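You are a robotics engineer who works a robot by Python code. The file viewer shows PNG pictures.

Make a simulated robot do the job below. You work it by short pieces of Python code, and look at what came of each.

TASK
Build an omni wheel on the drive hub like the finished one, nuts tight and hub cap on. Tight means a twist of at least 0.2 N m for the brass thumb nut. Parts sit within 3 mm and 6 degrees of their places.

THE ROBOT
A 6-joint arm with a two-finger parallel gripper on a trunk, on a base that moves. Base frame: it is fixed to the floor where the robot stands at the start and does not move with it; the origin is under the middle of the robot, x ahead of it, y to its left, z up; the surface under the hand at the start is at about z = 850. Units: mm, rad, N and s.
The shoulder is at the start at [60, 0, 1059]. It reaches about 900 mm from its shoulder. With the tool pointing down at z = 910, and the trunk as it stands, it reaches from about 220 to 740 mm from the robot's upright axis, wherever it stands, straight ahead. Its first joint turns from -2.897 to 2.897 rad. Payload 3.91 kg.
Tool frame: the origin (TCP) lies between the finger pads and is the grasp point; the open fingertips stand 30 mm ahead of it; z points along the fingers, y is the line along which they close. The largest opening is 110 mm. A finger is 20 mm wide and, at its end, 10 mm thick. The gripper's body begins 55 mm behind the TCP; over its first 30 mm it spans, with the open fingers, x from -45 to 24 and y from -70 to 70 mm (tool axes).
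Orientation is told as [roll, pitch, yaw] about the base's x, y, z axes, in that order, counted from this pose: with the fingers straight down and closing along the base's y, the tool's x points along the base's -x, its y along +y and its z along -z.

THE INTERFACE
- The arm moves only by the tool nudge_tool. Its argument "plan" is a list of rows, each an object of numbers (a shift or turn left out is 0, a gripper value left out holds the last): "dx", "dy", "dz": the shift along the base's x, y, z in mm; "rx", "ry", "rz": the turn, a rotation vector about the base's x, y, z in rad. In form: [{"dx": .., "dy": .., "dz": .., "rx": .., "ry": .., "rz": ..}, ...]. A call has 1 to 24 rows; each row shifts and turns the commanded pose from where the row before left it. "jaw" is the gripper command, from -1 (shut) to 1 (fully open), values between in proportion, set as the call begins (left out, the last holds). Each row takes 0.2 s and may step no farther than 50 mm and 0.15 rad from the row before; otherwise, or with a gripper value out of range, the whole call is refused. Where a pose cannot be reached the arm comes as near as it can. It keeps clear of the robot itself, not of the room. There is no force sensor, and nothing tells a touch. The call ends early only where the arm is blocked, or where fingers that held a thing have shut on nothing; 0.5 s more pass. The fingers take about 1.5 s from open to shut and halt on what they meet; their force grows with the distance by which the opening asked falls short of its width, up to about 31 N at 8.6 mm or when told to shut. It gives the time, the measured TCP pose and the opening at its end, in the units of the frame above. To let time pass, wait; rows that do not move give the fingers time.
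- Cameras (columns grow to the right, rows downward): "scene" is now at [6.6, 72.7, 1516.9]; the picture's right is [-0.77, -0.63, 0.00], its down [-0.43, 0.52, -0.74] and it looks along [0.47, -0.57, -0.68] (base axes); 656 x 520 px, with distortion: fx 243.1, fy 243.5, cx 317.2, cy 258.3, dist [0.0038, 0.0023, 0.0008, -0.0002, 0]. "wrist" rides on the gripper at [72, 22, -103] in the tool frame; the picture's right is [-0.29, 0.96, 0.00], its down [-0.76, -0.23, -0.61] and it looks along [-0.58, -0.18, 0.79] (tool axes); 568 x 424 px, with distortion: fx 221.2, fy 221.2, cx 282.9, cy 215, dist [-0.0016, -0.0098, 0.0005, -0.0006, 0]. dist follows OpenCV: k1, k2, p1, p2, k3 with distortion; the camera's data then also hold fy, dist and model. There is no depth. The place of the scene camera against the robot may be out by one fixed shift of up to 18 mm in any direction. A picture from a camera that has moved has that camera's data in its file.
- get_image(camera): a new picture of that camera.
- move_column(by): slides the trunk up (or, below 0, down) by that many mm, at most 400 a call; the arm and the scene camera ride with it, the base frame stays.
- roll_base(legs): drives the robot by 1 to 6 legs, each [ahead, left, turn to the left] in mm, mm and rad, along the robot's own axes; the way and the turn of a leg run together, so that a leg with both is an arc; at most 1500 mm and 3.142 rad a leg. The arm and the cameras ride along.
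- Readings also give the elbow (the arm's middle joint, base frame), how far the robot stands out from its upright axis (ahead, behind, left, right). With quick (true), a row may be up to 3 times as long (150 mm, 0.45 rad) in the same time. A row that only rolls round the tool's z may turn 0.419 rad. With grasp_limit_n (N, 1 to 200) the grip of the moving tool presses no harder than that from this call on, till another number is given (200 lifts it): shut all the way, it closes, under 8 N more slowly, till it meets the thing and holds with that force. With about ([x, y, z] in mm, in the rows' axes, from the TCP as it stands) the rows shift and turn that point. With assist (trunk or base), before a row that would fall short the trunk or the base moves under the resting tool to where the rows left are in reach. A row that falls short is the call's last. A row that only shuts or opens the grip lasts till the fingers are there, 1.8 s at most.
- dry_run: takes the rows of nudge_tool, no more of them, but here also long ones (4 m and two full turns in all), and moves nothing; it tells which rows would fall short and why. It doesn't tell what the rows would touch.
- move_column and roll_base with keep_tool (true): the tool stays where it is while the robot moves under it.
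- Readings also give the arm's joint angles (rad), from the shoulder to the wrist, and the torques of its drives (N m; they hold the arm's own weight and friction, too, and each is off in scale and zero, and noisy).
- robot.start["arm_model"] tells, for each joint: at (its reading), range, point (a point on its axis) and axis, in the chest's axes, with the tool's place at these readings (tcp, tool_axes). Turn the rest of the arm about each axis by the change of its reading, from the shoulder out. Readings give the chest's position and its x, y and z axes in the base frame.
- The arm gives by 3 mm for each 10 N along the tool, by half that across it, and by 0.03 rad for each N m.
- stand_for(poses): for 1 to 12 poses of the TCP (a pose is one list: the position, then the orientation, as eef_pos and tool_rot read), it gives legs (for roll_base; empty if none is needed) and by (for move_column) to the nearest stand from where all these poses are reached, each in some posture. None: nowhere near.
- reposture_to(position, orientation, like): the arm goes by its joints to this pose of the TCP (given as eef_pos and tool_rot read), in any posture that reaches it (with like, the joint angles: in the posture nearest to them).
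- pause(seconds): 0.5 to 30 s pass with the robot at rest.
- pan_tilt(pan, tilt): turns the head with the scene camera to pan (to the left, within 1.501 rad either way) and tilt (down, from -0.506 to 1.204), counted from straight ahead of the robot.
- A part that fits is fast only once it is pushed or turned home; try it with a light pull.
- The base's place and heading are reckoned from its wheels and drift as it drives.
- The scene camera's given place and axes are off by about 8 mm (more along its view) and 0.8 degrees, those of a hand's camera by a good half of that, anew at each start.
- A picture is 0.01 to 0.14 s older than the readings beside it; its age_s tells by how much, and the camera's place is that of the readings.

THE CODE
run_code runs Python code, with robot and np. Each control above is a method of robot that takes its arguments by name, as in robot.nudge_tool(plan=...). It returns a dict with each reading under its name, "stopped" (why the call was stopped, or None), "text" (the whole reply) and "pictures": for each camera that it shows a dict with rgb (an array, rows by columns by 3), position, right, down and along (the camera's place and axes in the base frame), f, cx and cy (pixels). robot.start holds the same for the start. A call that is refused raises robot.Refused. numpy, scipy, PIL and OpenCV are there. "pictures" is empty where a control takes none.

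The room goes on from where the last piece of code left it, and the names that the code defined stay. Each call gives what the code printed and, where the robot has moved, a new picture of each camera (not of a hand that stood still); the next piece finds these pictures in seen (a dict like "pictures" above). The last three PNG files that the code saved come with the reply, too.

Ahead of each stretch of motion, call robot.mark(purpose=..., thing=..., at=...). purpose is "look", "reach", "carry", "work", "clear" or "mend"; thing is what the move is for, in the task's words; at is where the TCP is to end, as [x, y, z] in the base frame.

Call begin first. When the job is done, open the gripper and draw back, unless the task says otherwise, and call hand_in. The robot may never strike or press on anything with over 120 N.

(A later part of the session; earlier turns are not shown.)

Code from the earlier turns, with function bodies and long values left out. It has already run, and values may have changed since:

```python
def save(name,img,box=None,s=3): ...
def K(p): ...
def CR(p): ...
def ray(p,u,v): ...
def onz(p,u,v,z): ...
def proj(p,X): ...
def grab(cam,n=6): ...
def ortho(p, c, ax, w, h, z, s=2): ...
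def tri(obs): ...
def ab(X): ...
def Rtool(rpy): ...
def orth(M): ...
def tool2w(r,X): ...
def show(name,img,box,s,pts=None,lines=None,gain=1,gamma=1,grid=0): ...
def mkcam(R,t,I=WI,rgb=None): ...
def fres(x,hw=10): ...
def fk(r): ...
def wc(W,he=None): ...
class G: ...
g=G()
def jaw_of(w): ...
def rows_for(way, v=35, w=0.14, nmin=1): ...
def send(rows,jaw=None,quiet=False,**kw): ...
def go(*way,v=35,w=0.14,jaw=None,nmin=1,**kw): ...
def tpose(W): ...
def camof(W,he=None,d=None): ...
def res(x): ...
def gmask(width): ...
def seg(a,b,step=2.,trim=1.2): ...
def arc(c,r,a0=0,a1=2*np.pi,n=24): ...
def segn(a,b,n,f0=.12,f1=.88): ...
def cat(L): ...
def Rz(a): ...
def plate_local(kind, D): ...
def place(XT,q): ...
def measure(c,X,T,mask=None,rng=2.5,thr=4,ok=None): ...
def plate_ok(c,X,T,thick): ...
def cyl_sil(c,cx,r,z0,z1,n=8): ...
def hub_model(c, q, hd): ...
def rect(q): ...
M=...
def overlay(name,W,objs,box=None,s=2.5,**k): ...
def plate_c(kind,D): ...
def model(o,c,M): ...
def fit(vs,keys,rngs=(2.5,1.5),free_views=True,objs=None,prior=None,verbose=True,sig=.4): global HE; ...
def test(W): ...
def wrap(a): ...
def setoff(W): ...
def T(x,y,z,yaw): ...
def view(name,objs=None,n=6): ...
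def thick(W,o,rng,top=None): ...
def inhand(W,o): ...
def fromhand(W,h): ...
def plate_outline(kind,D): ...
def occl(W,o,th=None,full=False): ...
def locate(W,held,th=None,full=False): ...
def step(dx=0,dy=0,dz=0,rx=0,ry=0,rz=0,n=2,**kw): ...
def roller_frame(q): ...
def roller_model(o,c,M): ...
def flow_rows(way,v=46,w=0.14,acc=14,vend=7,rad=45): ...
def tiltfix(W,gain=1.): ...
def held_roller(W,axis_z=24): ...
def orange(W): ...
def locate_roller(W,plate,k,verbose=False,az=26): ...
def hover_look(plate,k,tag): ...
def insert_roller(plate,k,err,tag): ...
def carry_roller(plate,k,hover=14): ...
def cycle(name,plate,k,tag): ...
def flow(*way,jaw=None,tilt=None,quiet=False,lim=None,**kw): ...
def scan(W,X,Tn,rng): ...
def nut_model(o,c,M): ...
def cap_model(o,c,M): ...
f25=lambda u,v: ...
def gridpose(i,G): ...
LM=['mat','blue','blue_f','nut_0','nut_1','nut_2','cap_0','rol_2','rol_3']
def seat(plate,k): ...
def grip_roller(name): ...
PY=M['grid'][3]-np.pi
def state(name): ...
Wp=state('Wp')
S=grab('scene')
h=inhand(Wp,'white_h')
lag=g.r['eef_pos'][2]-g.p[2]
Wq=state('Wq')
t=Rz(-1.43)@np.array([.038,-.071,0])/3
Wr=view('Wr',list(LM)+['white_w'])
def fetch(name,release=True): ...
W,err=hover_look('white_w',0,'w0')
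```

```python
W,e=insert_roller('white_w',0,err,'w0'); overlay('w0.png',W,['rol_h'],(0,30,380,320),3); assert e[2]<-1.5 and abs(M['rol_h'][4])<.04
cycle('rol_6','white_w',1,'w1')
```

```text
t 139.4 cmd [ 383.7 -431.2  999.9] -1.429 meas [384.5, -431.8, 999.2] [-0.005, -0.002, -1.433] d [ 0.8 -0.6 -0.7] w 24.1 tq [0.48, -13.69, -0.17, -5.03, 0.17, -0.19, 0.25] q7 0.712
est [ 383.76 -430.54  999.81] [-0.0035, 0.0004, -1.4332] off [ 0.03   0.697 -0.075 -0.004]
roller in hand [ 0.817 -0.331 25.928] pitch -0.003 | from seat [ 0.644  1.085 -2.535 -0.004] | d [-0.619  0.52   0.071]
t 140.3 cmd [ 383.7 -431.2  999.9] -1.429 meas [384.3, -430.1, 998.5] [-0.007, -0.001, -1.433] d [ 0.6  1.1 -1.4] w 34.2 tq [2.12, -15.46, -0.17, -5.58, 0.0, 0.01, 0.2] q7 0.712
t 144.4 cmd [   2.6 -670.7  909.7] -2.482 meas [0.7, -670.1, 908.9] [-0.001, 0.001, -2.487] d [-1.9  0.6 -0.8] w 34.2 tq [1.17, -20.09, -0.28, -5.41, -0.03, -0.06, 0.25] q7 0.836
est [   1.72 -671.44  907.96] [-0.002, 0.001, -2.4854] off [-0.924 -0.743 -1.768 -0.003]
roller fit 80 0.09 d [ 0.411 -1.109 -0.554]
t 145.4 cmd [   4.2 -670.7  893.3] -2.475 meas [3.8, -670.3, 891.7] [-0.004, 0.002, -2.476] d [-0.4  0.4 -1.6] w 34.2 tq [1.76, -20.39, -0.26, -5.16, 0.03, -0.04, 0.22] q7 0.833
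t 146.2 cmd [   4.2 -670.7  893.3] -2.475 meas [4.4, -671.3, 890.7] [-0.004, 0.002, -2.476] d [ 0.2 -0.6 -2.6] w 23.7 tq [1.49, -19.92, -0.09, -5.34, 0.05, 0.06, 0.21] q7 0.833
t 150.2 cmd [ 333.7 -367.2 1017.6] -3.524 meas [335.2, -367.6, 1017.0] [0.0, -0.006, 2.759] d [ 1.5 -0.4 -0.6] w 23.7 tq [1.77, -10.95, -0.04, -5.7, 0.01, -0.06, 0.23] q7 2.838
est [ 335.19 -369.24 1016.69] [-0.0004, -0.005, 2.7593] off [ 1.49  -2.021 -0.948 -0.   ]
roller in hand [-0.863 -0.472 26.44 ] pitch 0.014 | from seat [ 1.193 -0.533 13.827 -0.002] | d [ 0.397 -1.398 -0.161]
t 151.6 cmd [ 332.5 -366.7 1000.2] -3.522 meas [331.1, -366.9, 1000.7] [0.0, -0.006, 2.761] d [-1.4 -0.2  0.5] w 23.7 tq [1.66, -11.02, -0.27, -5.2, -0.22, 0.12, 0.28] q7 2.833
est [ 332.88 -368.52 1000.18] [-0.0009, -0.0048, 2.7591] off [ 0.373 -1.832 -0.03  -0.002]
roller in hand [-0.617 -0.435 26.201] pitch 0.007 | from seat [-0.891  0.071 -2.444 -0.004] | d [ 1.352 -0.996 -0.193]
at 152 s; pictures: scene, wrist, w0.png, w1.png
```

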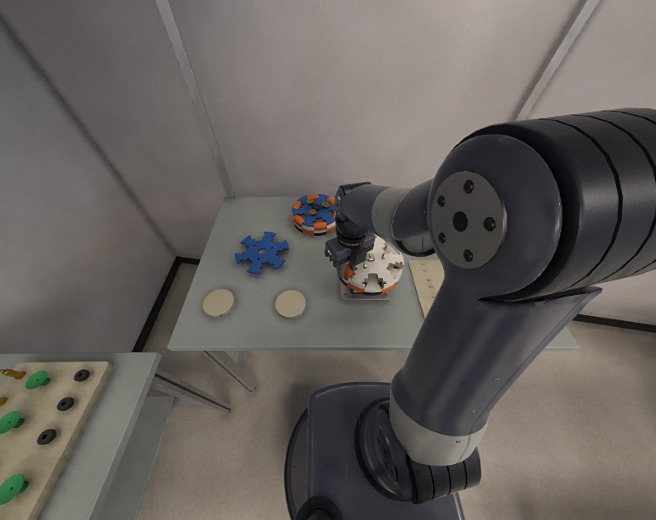

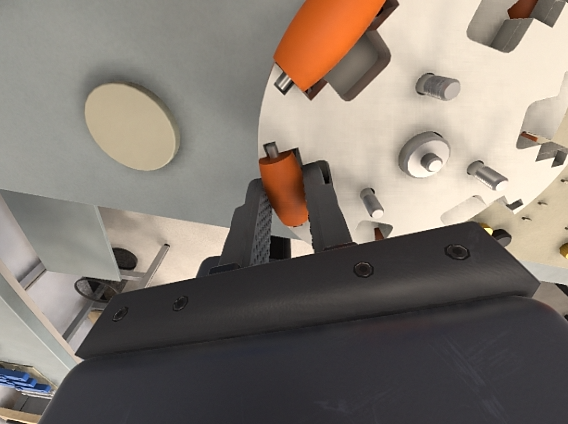

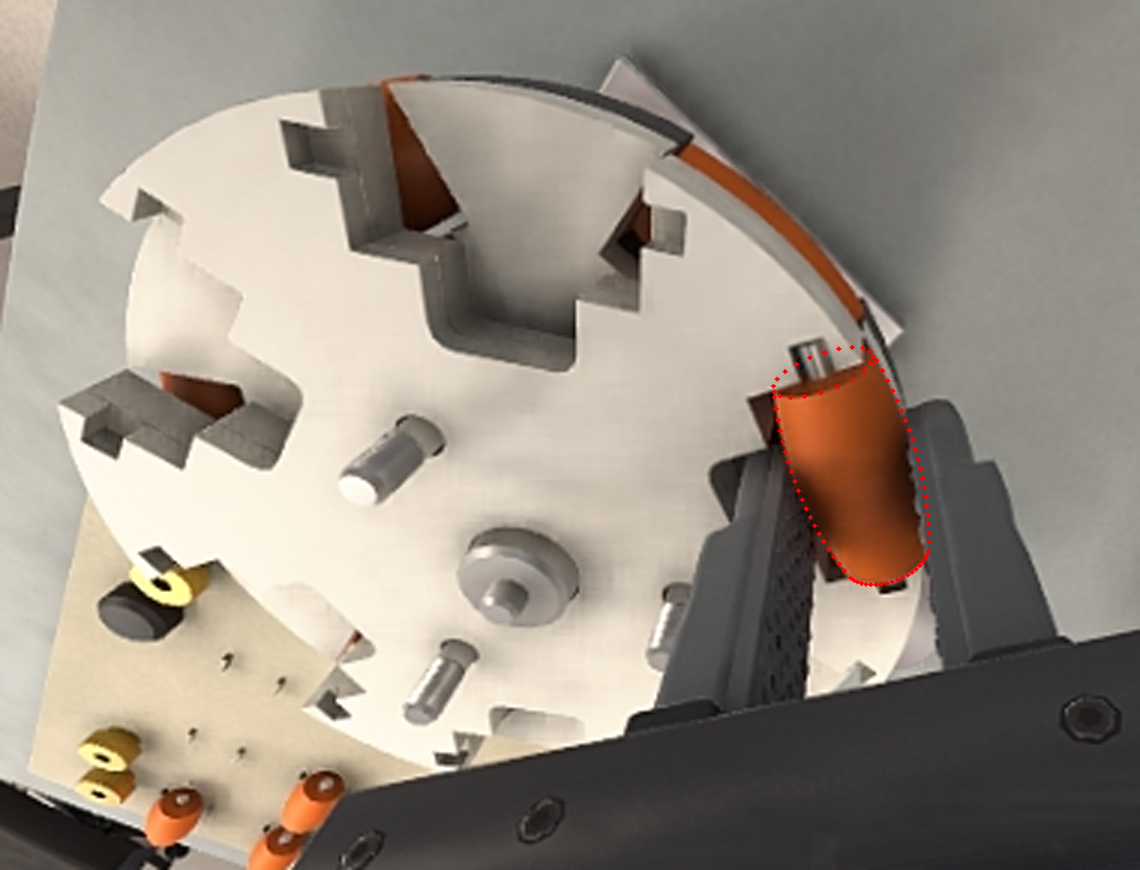

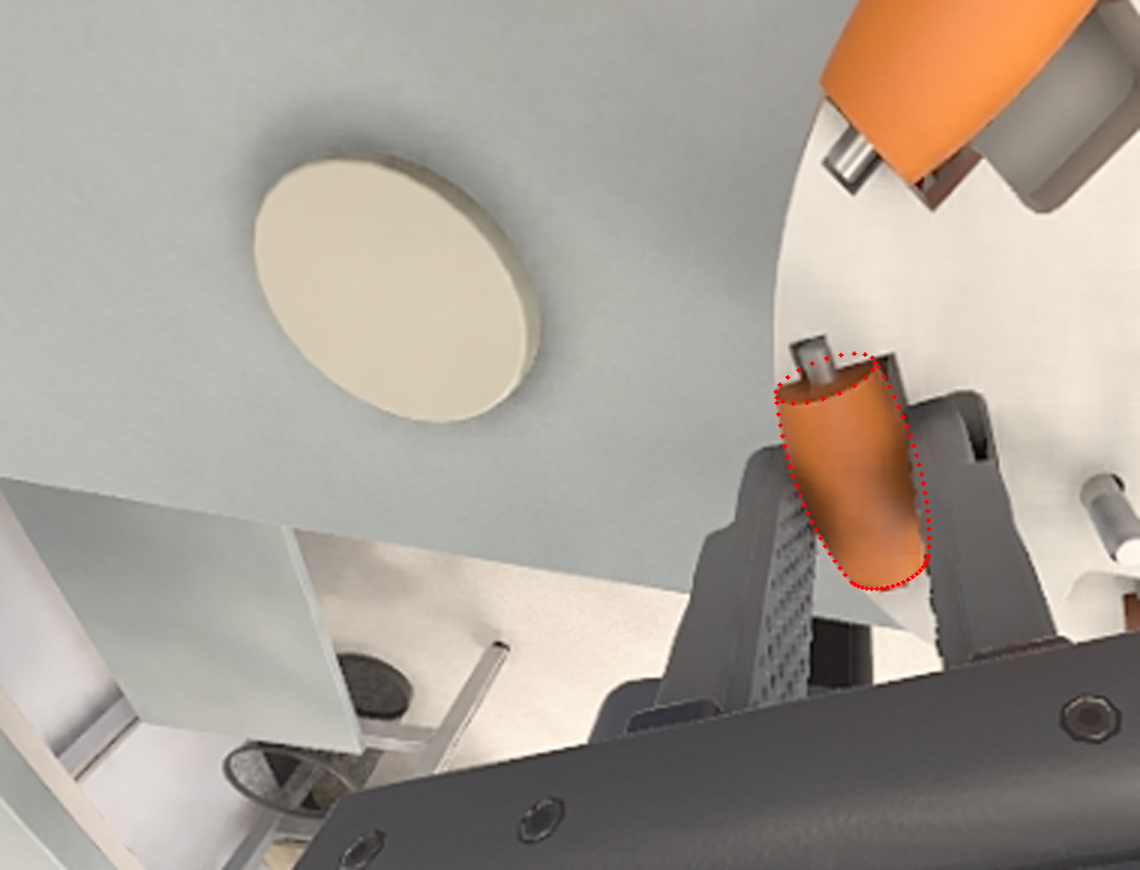

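```python
def fetch(name,release=True):
    q=M[name]; p=g.p+g.off[:3]; y0=g.yaw; op=32 if name=='rol_3' else 34
    d=p[:2]-q[:2]; c=M['hub'][:2]-q[:2]; t=np.clip(c@d/(d@d),0,1); near=np.linalg.norm(c-t*d)
    u=d/np.linalg.norm(d); s_in=c@u-np.sqrt(max(135**2-(c@c-(c@u)**2),0)); f=float(np.clip((s_in-15)/np.linalg.norm(d),0.05,.8)); m=q[:2]+f*d
    assert g.r['grip_width']<28
    robot.mark(purpose='clear',thing='roller',at=[float(p[0]),float(p[1]),float(p[2]+40)])
    send([{}],jaw=jaw_of(op)); assert abs(g.r['grip_width']-op)<2
    zc=max(1050,p[2]+44) if near<76 else p[2]+44
    pre=[T(p[0],p[1],p[2]+22,y0),T(p[0],p[1],zc,y0)]
    robot.mark(purpose='reach',thing='roller',at=[float(q[0]),float(q[1]),891.5]); g.off=g.poff.copy()
    flow(*pre,T(m[0],m[1],zc,y0+(PY-y0)*.4),T(q[0],q[1],950,PY),T(q[0],q[1],908,PY))
    grip_roller(name)
cycle('rol_10','white_w',2,'w2')
cycle('rol_3','white_w',3,'w3')
```

```text
t 152.2 cmd [ 332.5 -366.7 1000.2] -3.522 meas [332.3, -366.5, 1000.1] [0.0, -0.006, 2.761] d [-0.2  0.2 -0.1] w 34.0 tq [2.06, -11.1, 0.04, -5.64, -0.15, -0.11, 0.23] q7 2.833
t 156.2 cmd [  42.4 -719.6  909.8] -2.475 meas [41.7, -720.7, 908.1] [-0.003, 0.002, -2.482] d [-0.7 -1.1 -1.7] w 33.9 tq [1.26, -21.82, -0.01, -6.15, -0.08, -0.05, 0.24] q7 0.906
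est [  41.87 -721.37  907.5 ] [-0.0019, 0.001, -2.4798] off [-0.578 -1.785 -2.267 -0.005]
roller fit 80 0.09 d [ 0.355 -0.908 -0.172]
t 157.4 cmd [  42.1 -718.5  893.8] -2.473 meas [41.5, -718.1, 893.3] [-0.002, -0.002, -2.471] d [-0.6  0.4 -0.5] w 33.9 tq [1.36, -20.95, -0.23, -6.34, 0.01, 0.04, 0.25] q7 0.897
t 157.9 cmd [  42.1 -718.5  893.8] -2.473 meas [41.0, -718.8, 892.0] [-0.002, -0.002, -2.471] d [-1.1 -0.3 -1.8] w 23.8 tq [1.73, -21.63, 0.38, -5.67, -0.03, 0.02, 0.23] q7 0.897
t 161.7 cmd [ 253.5 -377.8 1017.5] -2.477 meas [252.8, -377.8, 1017.3] [-0.001, 0.0, -2.481] d [-0.7 -0.  -0.2] w 23.8 tq [1.53, -8.47, -0.21, -5.86, 0.04, 0.01, 0.19] q7 1.606
est [ 254.12 -378.51 1017.1 ] [-0.0021, 0.0002, -2.48] off [ 0.598 -0.725 -0.399 -0.003]
roller in hand [-0.123 -0.512 27.336] pitch 0.003 | from seat [-0.366  0.995 13.344 -0.003] | d [ 1.076 -0.699 -0.262]
t 163.1 cmd [ 253.9 -378.8 1000.6] -2.474 meas [253.4, -379.3, 1000.9] [-0.005, 0.0, -2.473] d [-0.5 -0.5  0.3] w 23.8 tq [1.9, -8.82, -0.24, -5.73, 0.11, 0.06, 0.2] q7 1.597
est [ 254.98 -379.19 1000.3 ] [-0.0043, -0.0007, -2.4722] off [ 1.088 -0.408 -0.26   0.001]
roller in hand [ 0.25  -0.274 26.636] pitch 0.000 | from seat [ 0.873  0.39  -2.76   0.004] | d [ 1.817 -0.668 -0.461]
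t 163.7 cmd [ 253.9 -378.8 1000.6] -2.474 meas [254.1, -380.0, 1000.5] [-0.005, 0.0, -2.473] d [ 0.2 -1.2 -0.1] w 32.1 tq [1.75, -8.74, -0.19, -5.86, -0.01, -0.01, 0.2] q7 1.599
t 167.7 cmd [-101.4 -673.2  910.3] -2.473 meas [-101.6, -674.2, 909.7] [-0.005, 0.0, -2.473] d [-0.2 -1.  -0.6] w 32.1 tq [1.67, -20.64, 0.15, -5.98, 0.04, -0.09, 0.16] q7 0.642
est [-101.35 -675.71  909.87] [-0.0036, 0.0015, -2.4715] off [ 0.033 -2.502 -0.393  0.002]
roller fit 80 0.1 d [ 0.194 -0.927  0.105]
t 168.6 cmd [-102.  -672.5  891.9] -2.48 meas [-102.4, -672.1, 891.6] [-0.004, 0.001, -2.48] d [-0.4  0.4 -0.3] w 31.9 tq [1.92, -20.46, -0.11, -5.26, -0.03, 0.0, 0.23] q7 0.648
t 169.1 cmd [-102.  -672.5  891.9] -2.48 meas [-101.5, -672.4, 892.0] [-0.004, 0.001, -2.48] d [0.5 0.1 0.1] w 24.0 tq [1.56, -20.63, -0.26, -5.69, -0.03, 0.06, 0.25] q7 0.648
t 173.2 cmd [ 223.6 -452.3 1017.2] -1.428 meas [225.9, -453.6, 1019.0] [0.0, -0.001, -1.429] d [ 2.3 -1.3  1.8] w 24.0 tq [1.39, -10.45, -0.16, -5.86, -0.06, 0.03, 0.25] q7 0.367
est [ 224.36 -453.04 1016.8 ] [-0.0013, -0.0007, -1.4308] off [ 0.741 -0.728 -0.36  -0.003]
roller in hand [-0.763 -0.379 25.941] pitch 0.000 | from seat [-0.12  -0.525 14.439 -0.006] | d [-0.929  0.914 -1.207]
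t 174.8 cmd [ 223.7 -451.8  999.1] -1.422 meas [224.2, -452.7, 999.1] [-0.002, 0.001, -1.422] d [ 0.5 -0.9 -0. ] w 24.0 tq [1.73, -11.13, -0.3, -4.62, 0.04, 0.1, 0.21] q7 0.36
est [ 224.63 -452.34  999.01] [-0.0017, 0.0007, -1.4223] off [ 0.888 -0.547 -0.116 -0.001]
roller in hand [-0.652 -0.279 25.702] pitch 0.002 | from seat [ 0.222  0.338 -3.118  0.004] | d [ 0.755 -0.129  0.109]
at 175 s; pictures: scene, wrist, w2.png, w3.png
```

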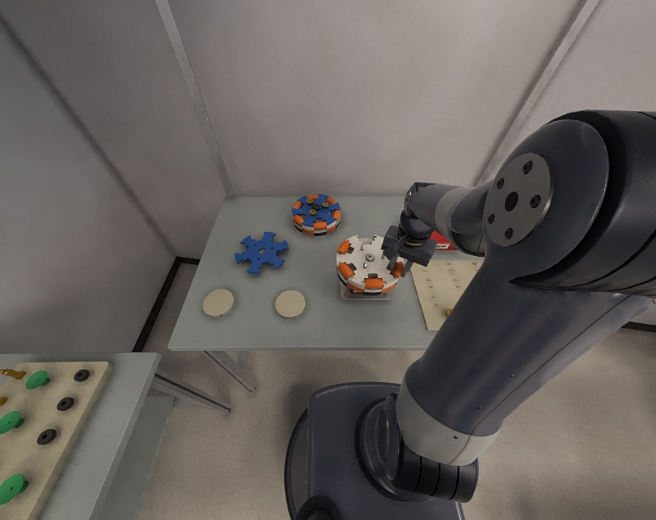

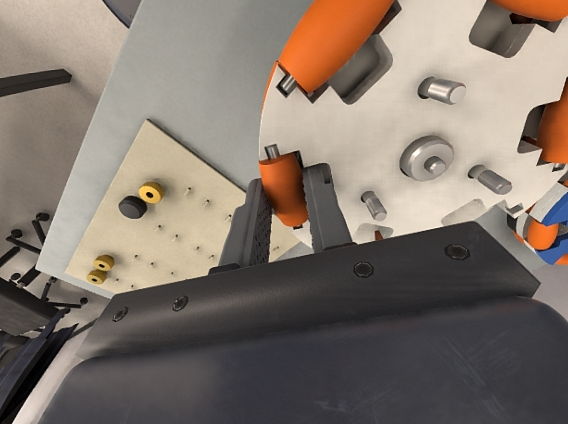

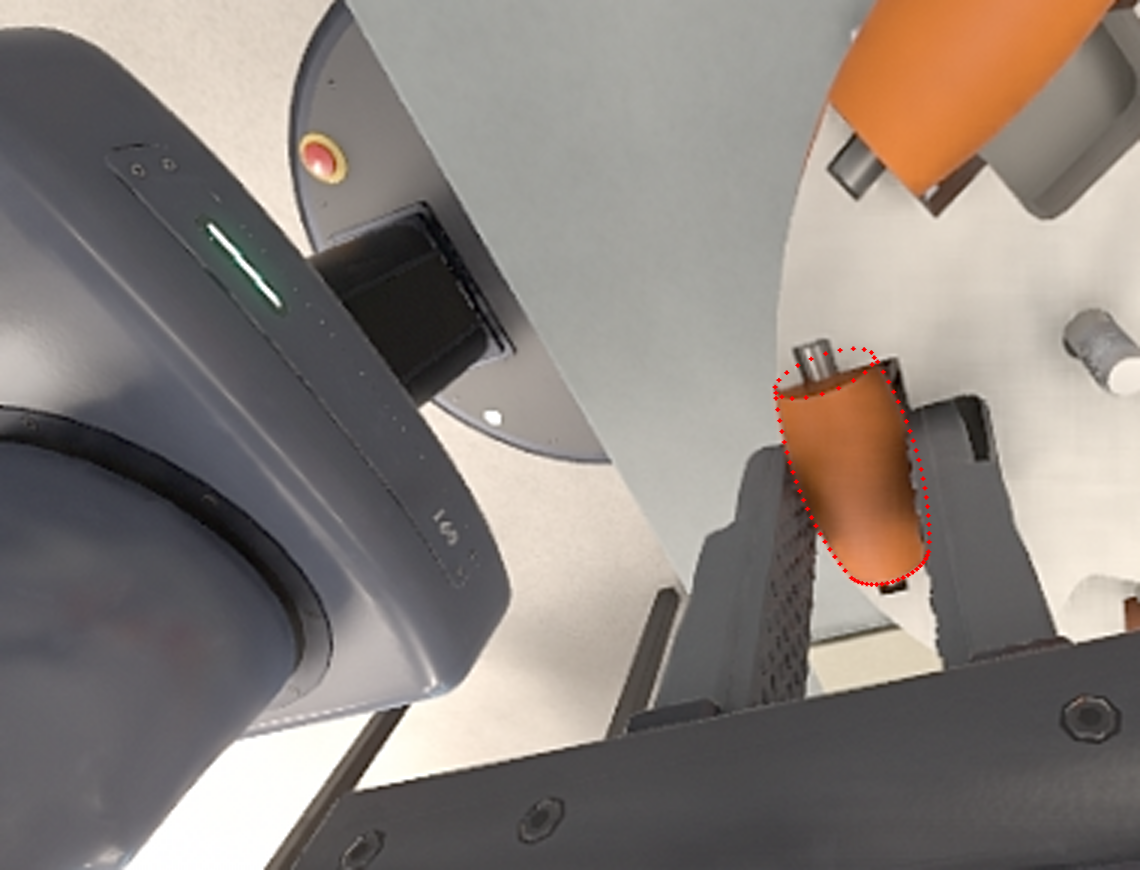

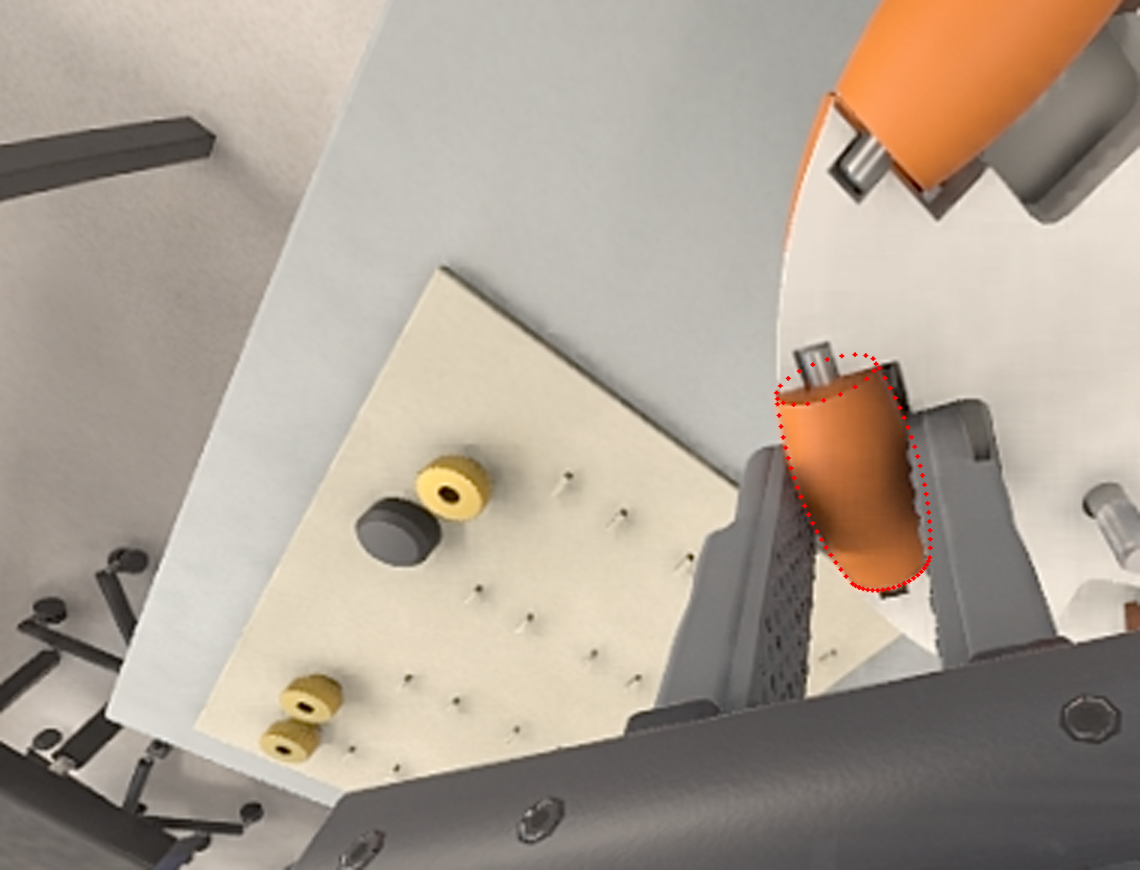

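```python
def dry(*way):
    P=np.array([np.r_[g.p,g.yaw]]+[np.array(q,float) for q in way])
    r=robot.dry_run(plan=[dict(dx=float(a),dy=float(b),dz=float(c),rz=float(d)) for a,b,c,d in np.diff(P,axis=0)]); print(r['text']); return r
q=M['rol_11']; r=dry(T(200,-500,1045,-2),T(q[0],q[1],960,PY),T(q[0],q[1],890,PY))
cycle('rol_7','white_w',5,'w5')
```

```text
every row is in reach
t 175.5 cmd [ 223.7 -451.8  999.1] -1.422 meas [223.4, -453.4, 999.2] [-0.002, 0.002, -1.422] d [-0.3 -1.6  0.1] w 33.8 tq [1.49, -10.59, -0.44, -5.26, -0.09, -0.06, 0.26] q7 0.36
t 179.6 cmd [ -63.8 -721.4  908.4] -2.48 meas [-63.7, -722.3, 907.5] [-0.002, -0.004, -2.48] d [ 0.1 -0.9 -0.9] w 33.8 tq [1.53, -22.45, -0.43, -5.92, -0.04, -0.06, 0.2] q7 0.731
est [ -64.46 -723.27  907.35] [-0.0023, -0.0028, -2.4797] off [-0.67  -1.895 -1.041  0.   ]
roller fit 80 0.1 d [-0.406 -0.927 -0.136]
t 180.4 cmd [ -63.1 -722.   892.5] -2.478 meas [-62.0, -723.1, 892.7] [-0.002, -0.004, -2.48] d [ 1.1 -1.1  0.2] w 33.8 tq [1.66, -21.86, -0.21, -6.43, 0.04, 0.03, 0.26] q7 0.733
t 181.0 cmd [ -63.1 -722.   892.5] -2.478 meas [-62.0, -722.8, 892.7] [-0.002, -0.004, -2.48] d [ 1.1 -0.8  0.2] w 24.0 tq [1.41, -22.48, -0.27, -6.01, -0.01, 0.06, 0.23] q7 0.733
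t 185.2 cmd [ 352.1 -504.2 1017. ] -2.475 meas [351.8, -502.7, 1016.5] [-0.002, -0.004, -2.48] d [-0.3  1.5 -0.5] w 24.0 tq [1.92, -16.7, -0.18, -6.32, -0.04, 0.08, 0.15] q7 1.6
est [ 353.37 -504.27 1016.25] [-0.0015, -0.0033, -2.4805] off [ 1.292 -0.078 -0.721 -0.006]
roller in hand [-0.789 -0.42  26.759] pitch 0.001 | from seat [-0.333  0.628 13.073 -0.004] | d [ 1.301 -1.016 -0.122]
t 186.7 cmd [ 352.4 -504.8 1000.3] -2.47 meas [351.7, -505.6, 1001.2] [-0.009, -0.004, -2.474] d [-0.7 -0.8  0.9] w 24.0 tq [2.58, -15.73, 0.02, -6.44, -0.29, -0.5, 0.09] q7 1.592
est [ 353.6  -505.98 1000.24] [-0.0051, -0.0031, -2.4728] off [ 1.194 -1.159 -0.062 -0.002]
roller in hand [-0.628 -0.324 26.47 ] pitch -0.000 | from seat [ 0.036 -0.987 -2.651  0.002] | d [ 1.692 -0.347 -0.704]
at 187 s; pictures: scene, wrist, w5.png
```

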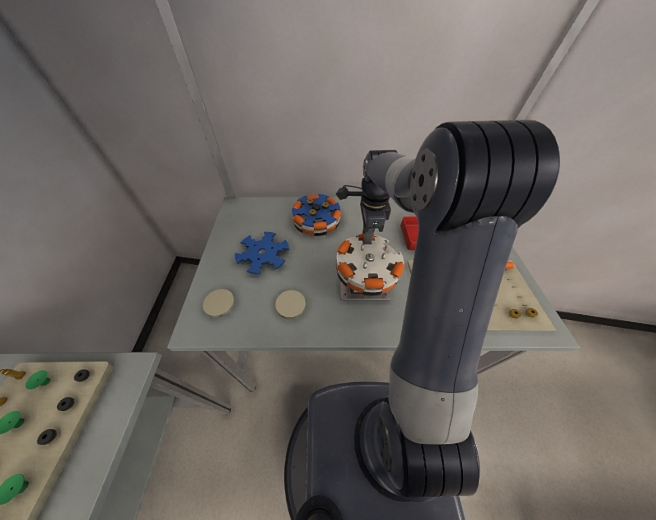

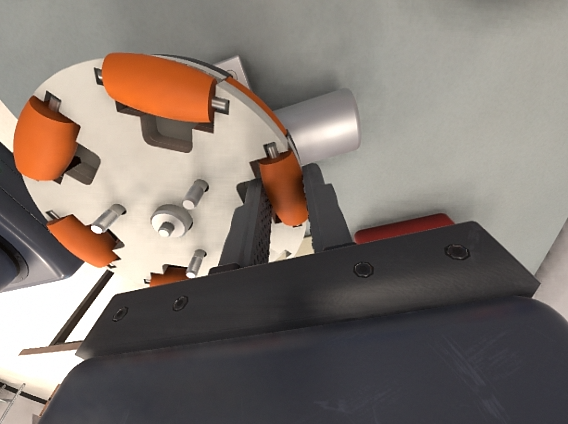

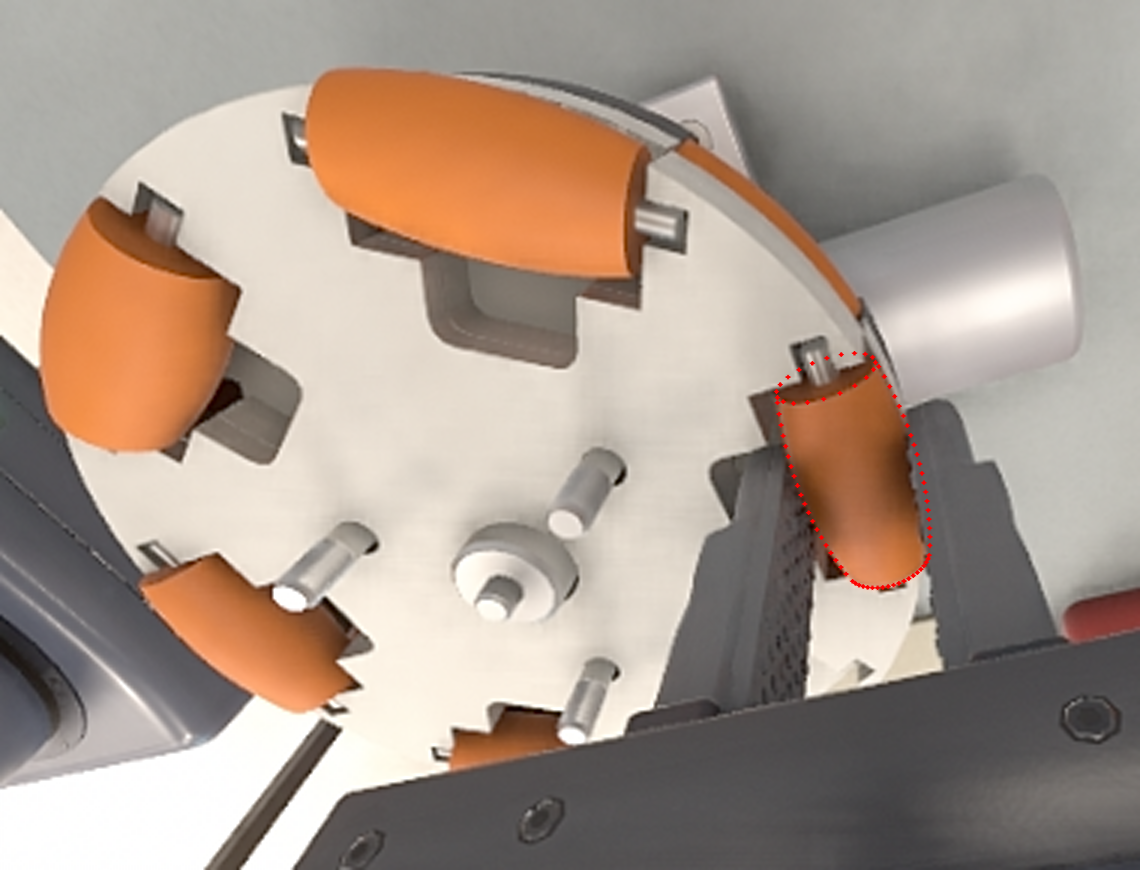

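```python
_seat=seat
def seat(plate,k):
    P,ps,th=_seat(plate,k)
    if plate=='white_w' and k==4: ps+=np.pi
    return P,ps,th
cycle('rol_11','white_w',4,'w4')
```

```text
t 187.3 cmd [ 352.4 -504.8 1000.3] -2.47 meas [352.5, -506.5, 999.1] [-0.009, -0.004, -2.474] d [ 0.1 -1.7 -1.2] w 33.8 tq [1.48, -16.76, 0.2, -5.89, -0.05, -0.09, 0.22] q7 1.59
t 191.4 cmd [ -24.9 -770.9  909. ] -2.478 meas [-24.0, -771.7, 910.0] [-0.004, -0.002, -2.482] d [ 0.9 -0.8  1. ] w 33.8 tq [1.7, -23.91, -0.05, -6.38, 0.02, -0.05, 0.14] q7 0.805
est [ -24.52 -771.91  908.66] [-0.0022, -0.0013, -2.4816] off [ 0.372 -1.044 -0.379 -0.003]
roller fit 80 0.1 d [ 0.353 -0.647 -1.065]
t 192.3 cmd [ -25.9 -771.7  891.9] -2.475 meas [-25.1, -771.7, 891.1] [-0.004, 0.0, -2.482] d [ 0.8  0.  -0.8] w 33.8 tq [1.42, -24.04, -0.05, -6.92, -0.02, -0.06, 0.29] q7 0.803
t 193.1 cmd [ -25.9 -771.7  891.9] -2.475 meas [-25.6, -771.8, 891.4] [-0.005, 0.001, -2.475] d [ 0.3 -0.1 -0.5] w 24.2 tq [1.71, -23.85, 0.33, -6.4, 0.01, 0.03, 0.21] q7 0.798
t 197.9 cmd [ 272.5 -515.8 1017.1] -0.379 meas [273.2, -516.2, 1017.9] [-0.005, -0.004, -0.379] d [ 0.7 -0.4  0.8] w 24.2 tq [1.77, -14.18, -0.26, -6.45, 0.01, 0.05, 0.24] q7 -0.658
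est [ 271.57 -516.28 1017.37] [-0.0046, -0.0038, -0.3787] off [-0.981 -0.44   0.308 -0.   ]
roller in hand [ 0.14  -0.325 25.805] pitch 0.001 | from seat [-2.156 -0.357 15.14  -0.002] | d [-1.938 -0.173 -0.344]
t 199.5 cmd [ 274.7 -515.5  998.3] -0.377 meas [273.4, -515.4, 998.6] [-0.005, -0.001, -0.379] d [-1.3  0.1  0.3] w 24.2 tq [1.18, -12.71, 0.01, -5.47, -0.02, -0.35, 0.24] q7 -0.651
est [ 273.27 -515.53  999.02] [-0.006, -0.0008, -0.3781] off [-1.43  -0.05   0.703 -0.001]
roller in hand [-0.061 -0.357 26.024] pitch 0.010 | from seat [-0.361  0.278 -3.423  0.005] | d [-0.381 -0.028  0.321]
at 200 s; pictures: scene, wrist, w4.png
```

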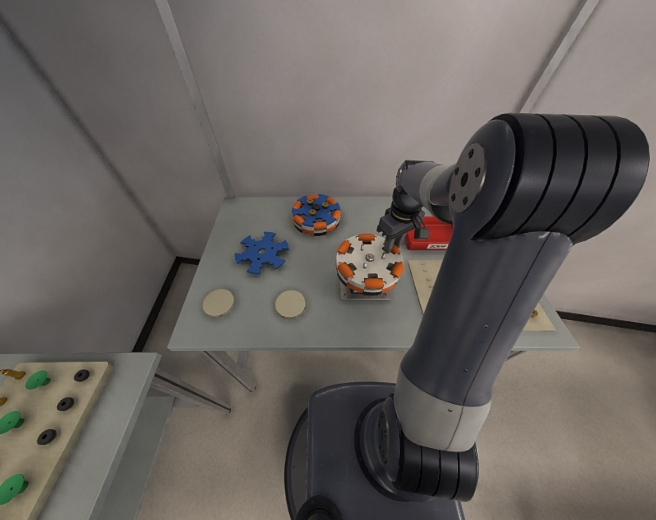

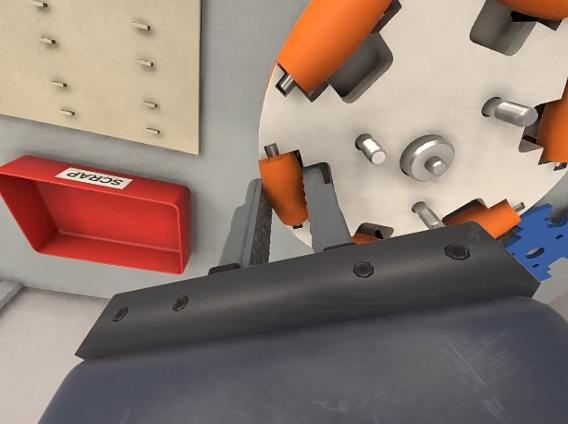

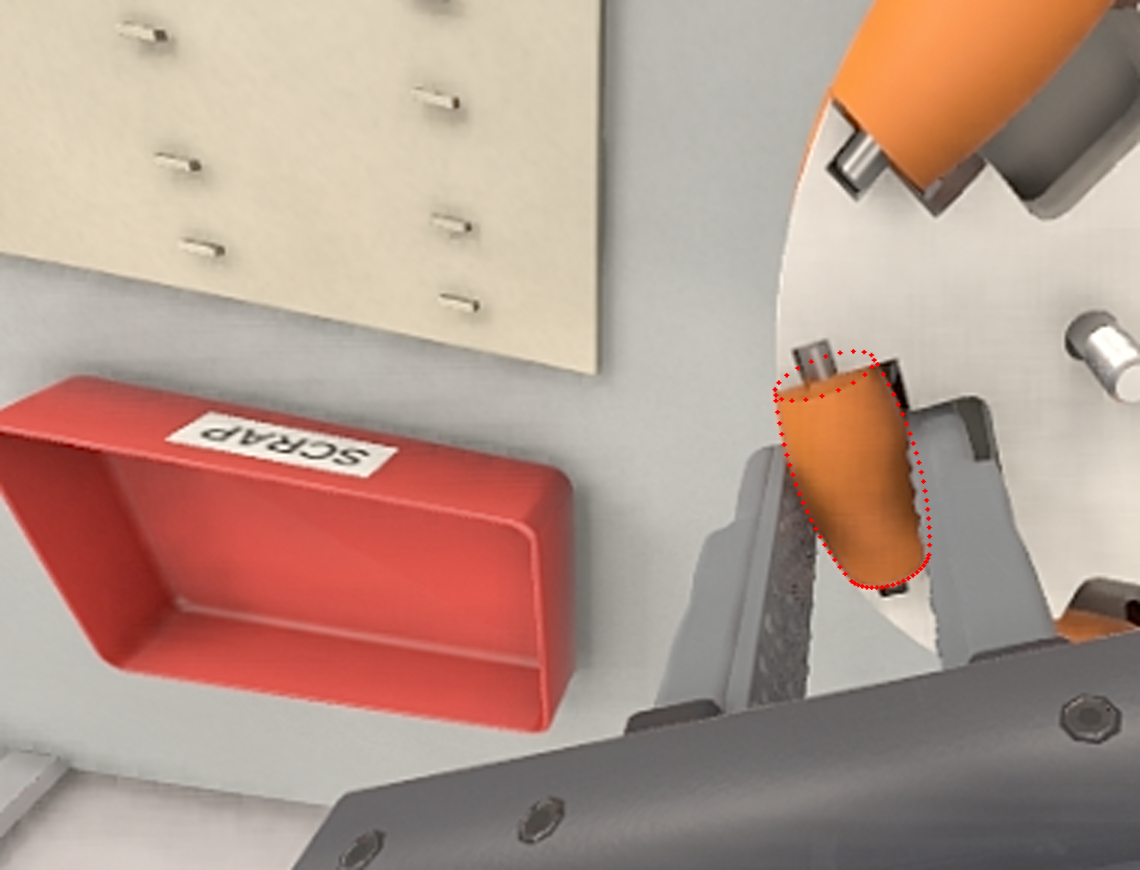

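```python
p=g.p+g.off[:3]; y0=g.yaw
robot.mark(purpose='clear',thing='roller',at=[float(p[0]),float(p[1]),1045.])
send([{}],jaw=jaw_of(34)); assert abs(g.r['grip_width']-34)<2
q=M['blue']; yw=q[3]-np.pi/3
robot.mark(purpose='reach',thing='blue plate',at=[float(q[0]),float(q[1]),892.3])
g.pend=np.array([.002,.001])
flow(T(p[0],p[1],1022,y0),T(p[0],p[1],1075,y0-.03),T(335,-470,1085,-.6))
Ws=view('Ws',['white_w','blue','mat'])
flow(T(q[0]-90,q[1]-40,1060,yw+.1),T(q[0],q[1],965,yw),T(q[0],q[1],913,yw),jaw=1)
Wt=view('Wt',['blue','blue_f'])
Ws['mask_white_w']=Ws['mask']|orange(Ws); fit(['Ws'],['white_w'],rngs=(4,2.5,1.2))
fit(['Wt'],[],rngs=(4,2.5,1.2)); setoff(Wt)
for k in range(6):
    P,ps,th=seat('white_w',k); M['rol_u%d'%k]=np.r_[P-[0,0,3.3],ps,0]
overlay('a.png',Ws,['rol_u%d'%k for k in range(6)],(130,0,430,250),4.5); overlay('b.png',Wt,['blue']);
```

```text
t 200.1 cmd [ 274.7 -515.5  998.3] -0.377 meas [275.9, -515.0, 998.7] [-0.005, 0.001, -0.379] d [1.2 0.5 0.4] w 33.8 tq [1.84, -14.62, -0.16, -5.52, 0.12, -0.01, 0.2] q7 -0.649
t 201.6 cmd [ 336.4 -469.9 1084.3] -0.599 meas [335.1, -471.2, 1083.1] [-0.002, -0.003, -0.6] d [-1.3 -1.3 -1.2] w 33.9 tq [2.0, -13.23, -0.42, -6.53, 0.04, 0.07, 0.2] q7 -0.265
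t 205.0 cmd [ 643.1 -329.5  912.3] -1.08 meas [643.4, -329.2, 911.3] [-0.006, -0.001, -1.08] d [ 0.3  0.3 -1. ] w 109.6 tq [1.29, -23.26, -0.37, -6.79, 0.0, 0.1, 0.23] q7 0.759
   Ws white_w 206 med|r| 0.09;   Ws blue 286 med|r| 0.10;   Ws mat 43 med|r| 0.08;
white_w [303.2471, -441.9741, 976.9466, -0.3828] +- [0.162, 0.208, 0.199, 0.001]
Ws [-0.5799, 0.8483, 0.0866, -0.0004, -0.0004, -0.001] +- [0.225, 0.2978, 0.1683, 0.0009, 0.0007, 0.0003]
   Wt blue 258 med|r| 0.17;
Wt [-0.5822, 0.1314, -0.0641, -0.0002, -0.0002, 0.0] +- [0.0746, 0.0663, 0.0554, 0.0011, 0.0011, 0.0006]
est [ 642.89 -329.47  911.16] [-0.005, -0.0008, -1.0792] off [-0.18   0.069 -1.136  0.001]
at 205 s; pictures: scene, wrist, a.png, b.png
```

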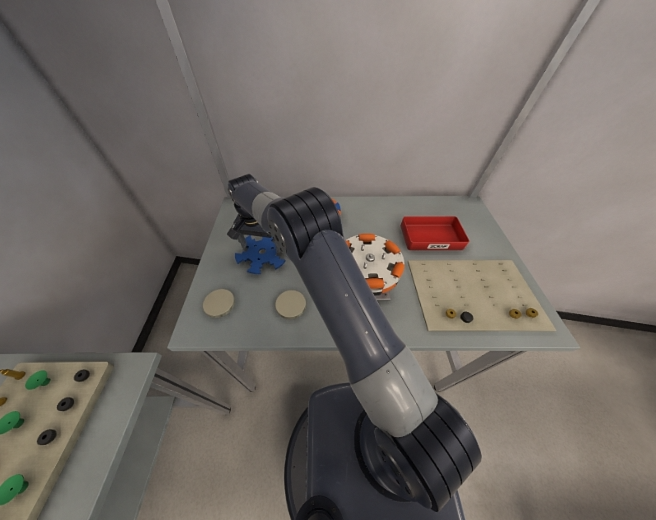

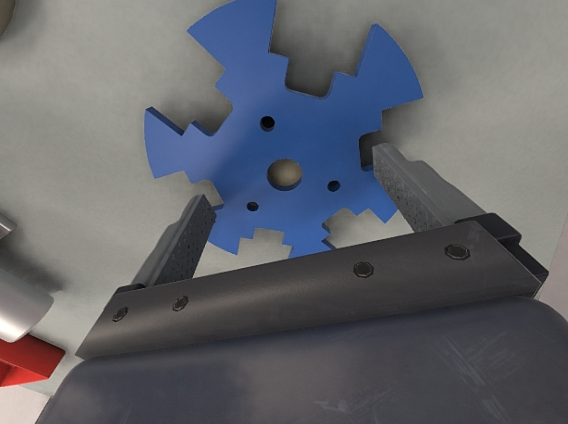

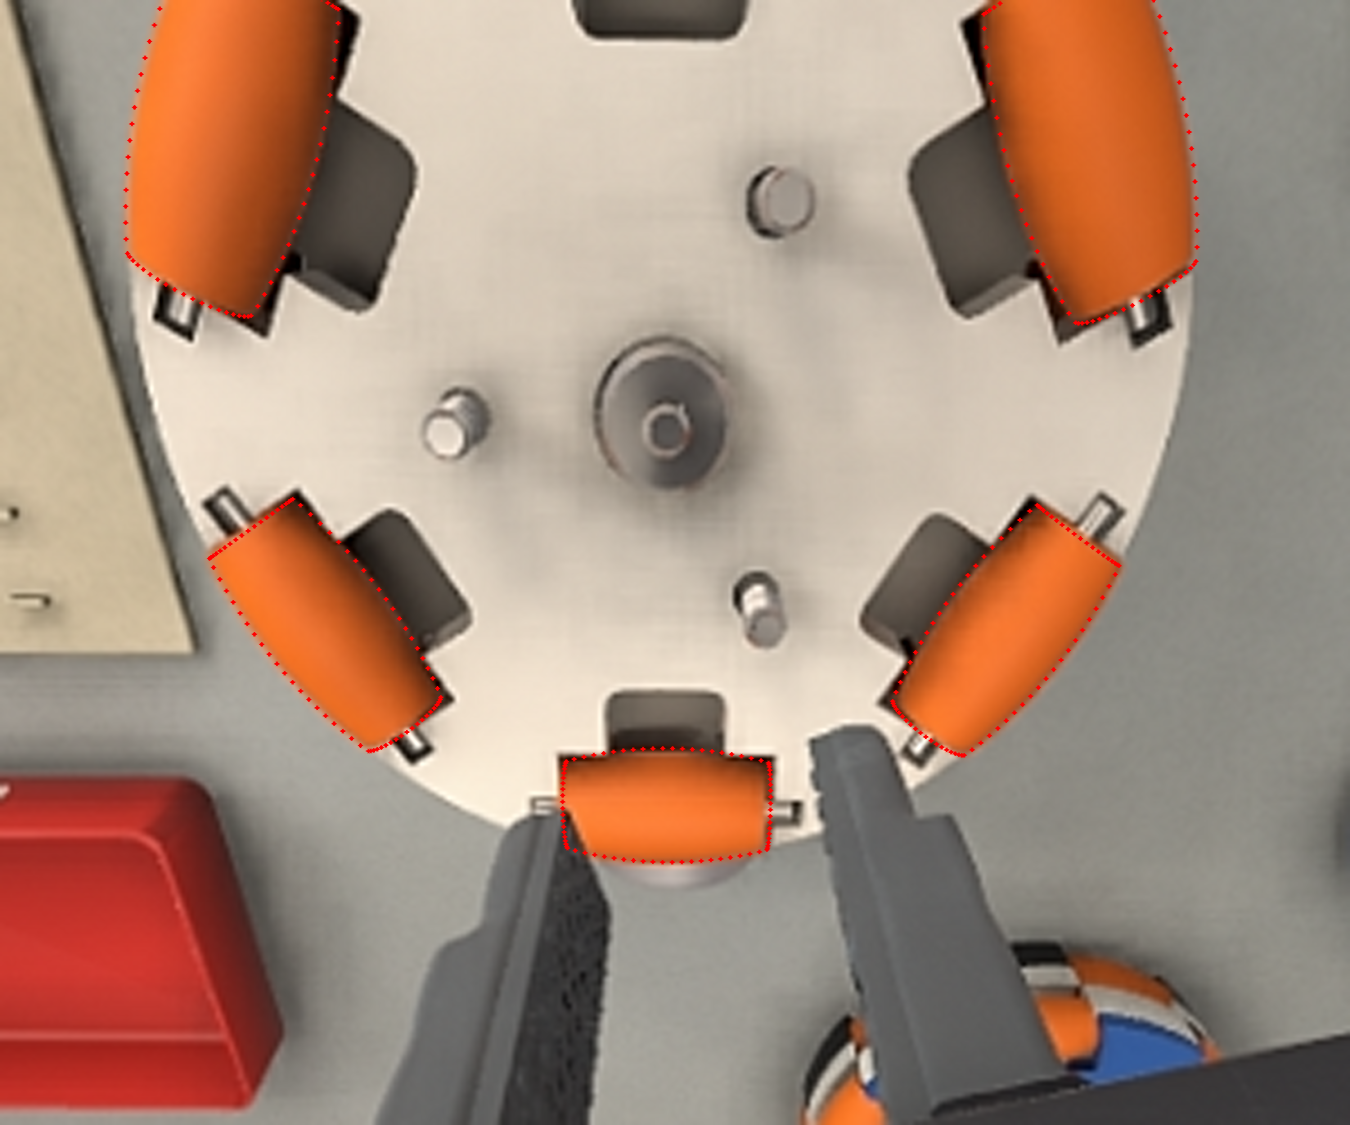

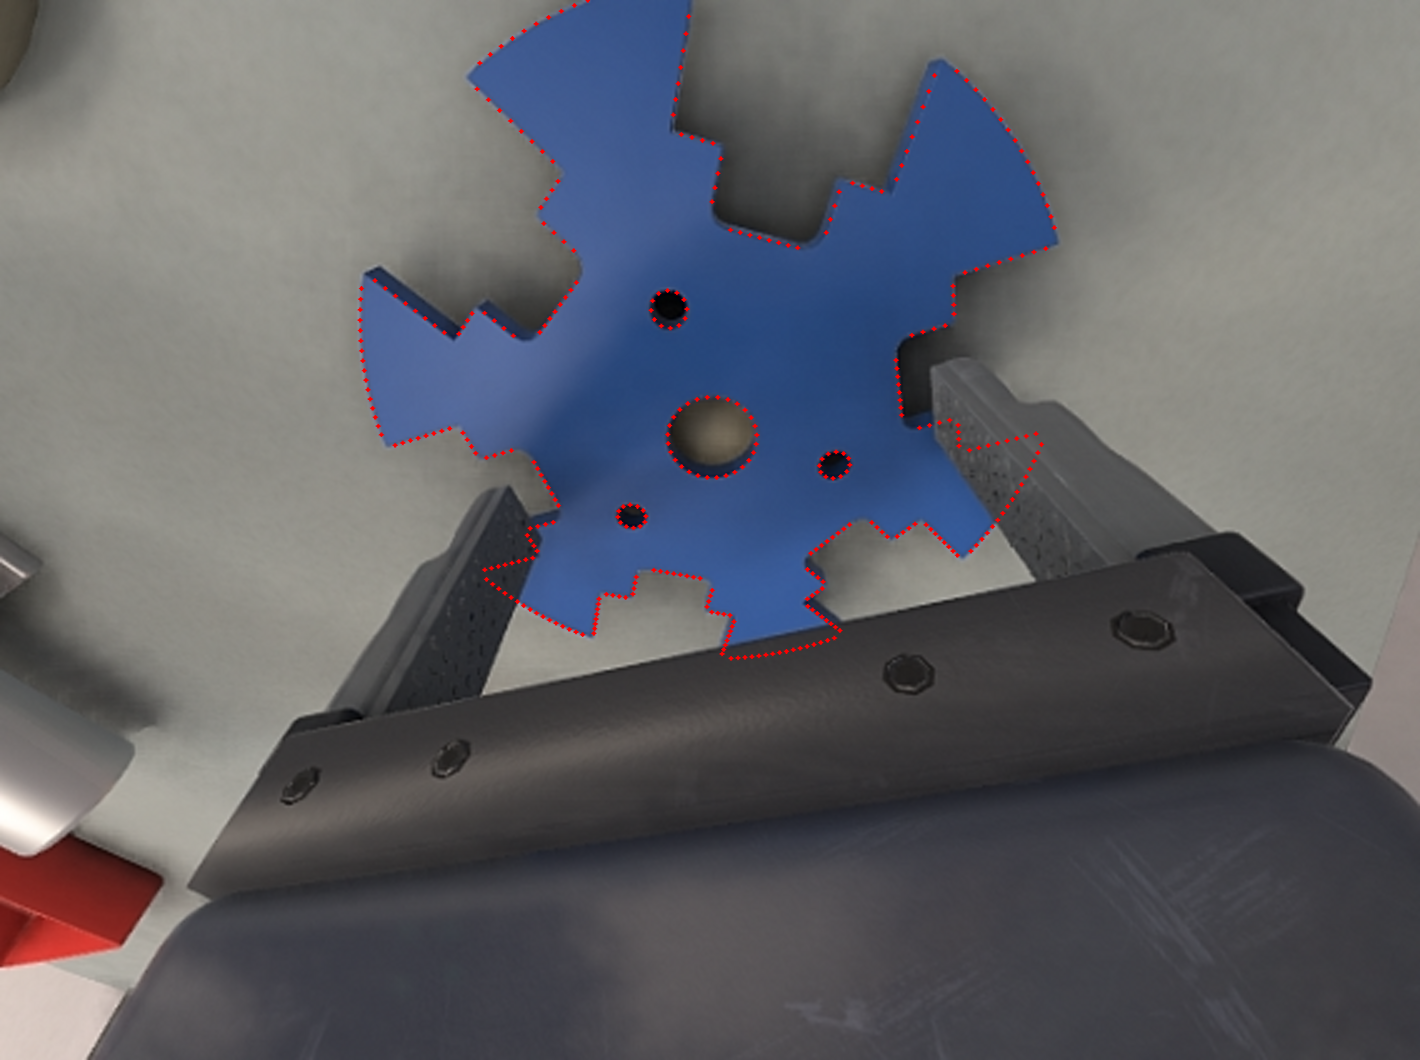

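```python
M['white_w'][2]=976.5; q=M['blue']
flow(T(q[0],q[1],903,yw),T(q[0],q[1],892.6,yw),v=9)
send([{}],jaw=-1); assert 97<g.r['grip_width']<106
hb=M['hub']; yp=yw+hb[3]-q[3]
robot.mark(purpose='carry',thing='blue plate',at=[float(hb[0]),float(hb[1]),1007.5])
a=T(q[0],q[1],950,yw); g.off=np.array([0,-.3,-.5,0]); m=q[:2]+.36*(hb[:2]-q[:2])
flow(a,T(m[0],m[1],1054,(yw+yp)/2),T(hb[0],hb[1],1054,yp),T(hb[0],hb[1],1035,yp))
LM=['mat','blue_f','nut_0','nut_1','nut_2','cap_0','white_w']
Wu=view('Wu',list(LM))
h=(np.array([0,-.3,24.2]),Rtool([0,0,yw]).T@Rz(q[3])); M['blue_h']=fromhand(Wu,h)
def locate_blue(W):
    m=occl(W,'blue_h')
    for o in LM: W['mask_'+o]=W['mask']|m|orange(W)*(o=='white_w')
    W['objs']=LM+['blue_h']; fit([W['name']],['blue_h'],rngs=(4,2,1.2)); setoff(W); print('in hand',inhand(W,'blue_h')[0],'from hub',M['blue_h'][:4]-M['hub'])
locate_blue(Wu); overlay('a.png',Wu,Wu['objs']);
```

```text
t 206.0 cmd [ 641.8 -329.7  893.7] -1.082 meas [641.4, -330.2, 893.8] [-0.006, -0.001, -1.08] d [-0.4 -0.5  0.1] w 109.6 tq [1.57, -23.4, -0.14, -6.19, -0.02, 0.0, 0.28] q7 0.757
t 207.0 cmd [ 641.8 -329.7  893.7] -1.082 meas [643.4, -330.1, 894.5] [-0.003, 0.0, -1.079] d [ 1.6 -0.4  0.8] w 103.0 tq [1.46, -23.22, -0.12, -5.98, -0.06, -0.01, 0.24] q7 0.754
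t 210.6 cmd [ 303.9 -441.2 1035.5] -1.43 meas [303.6, -442.4, 1034.2] [-0.003, -0.004, -1.427] d [-0.3 -1.2 -1.3] w 103.0 tq [1.07, -12.4, -0.15, -6.78, 0.0, -0.04, 0.26] q7 0.548
   Wu mat 47 med|r| 0.10;   Wu blue_f 111 med|r| 0.22;   Wu nut_0 56 med|r| 0.13;   Wu nut_1 56 med|r| 0.12;   Wu nut_2 55 med|r| 0.26;   Wu cap_0 40 med|r| 0.14;   Wu white_w 24 med|r| 0.21;   Wu blue_h 218 med|r| 0.17;
blue_h [302.3655, -441.2855, 1009.0462, -0.3807, -0.0055, -0.0034] +- [0.098, 0.099, 0.107, 0.001, 0.002, 0.001]
Wu [-0.0224, 0.4879, -0.0727, -0.0025, -0.0007, 0.0006] +- [0.0919, 0.1054, 0.0922, 0.0007, 0.0002, 0.0002]
est [ 302.91 -441.83 1033.91] [-0.0008, -0.0045, -1.4259] off [-0.962 -0.609 -1.587  0.004]
in hand [ 0.729 -0.438 24.864] from hub [-1.504  0.234 77.363  0.002]
at 211 s; pictures: scene, wrist, a.png
```

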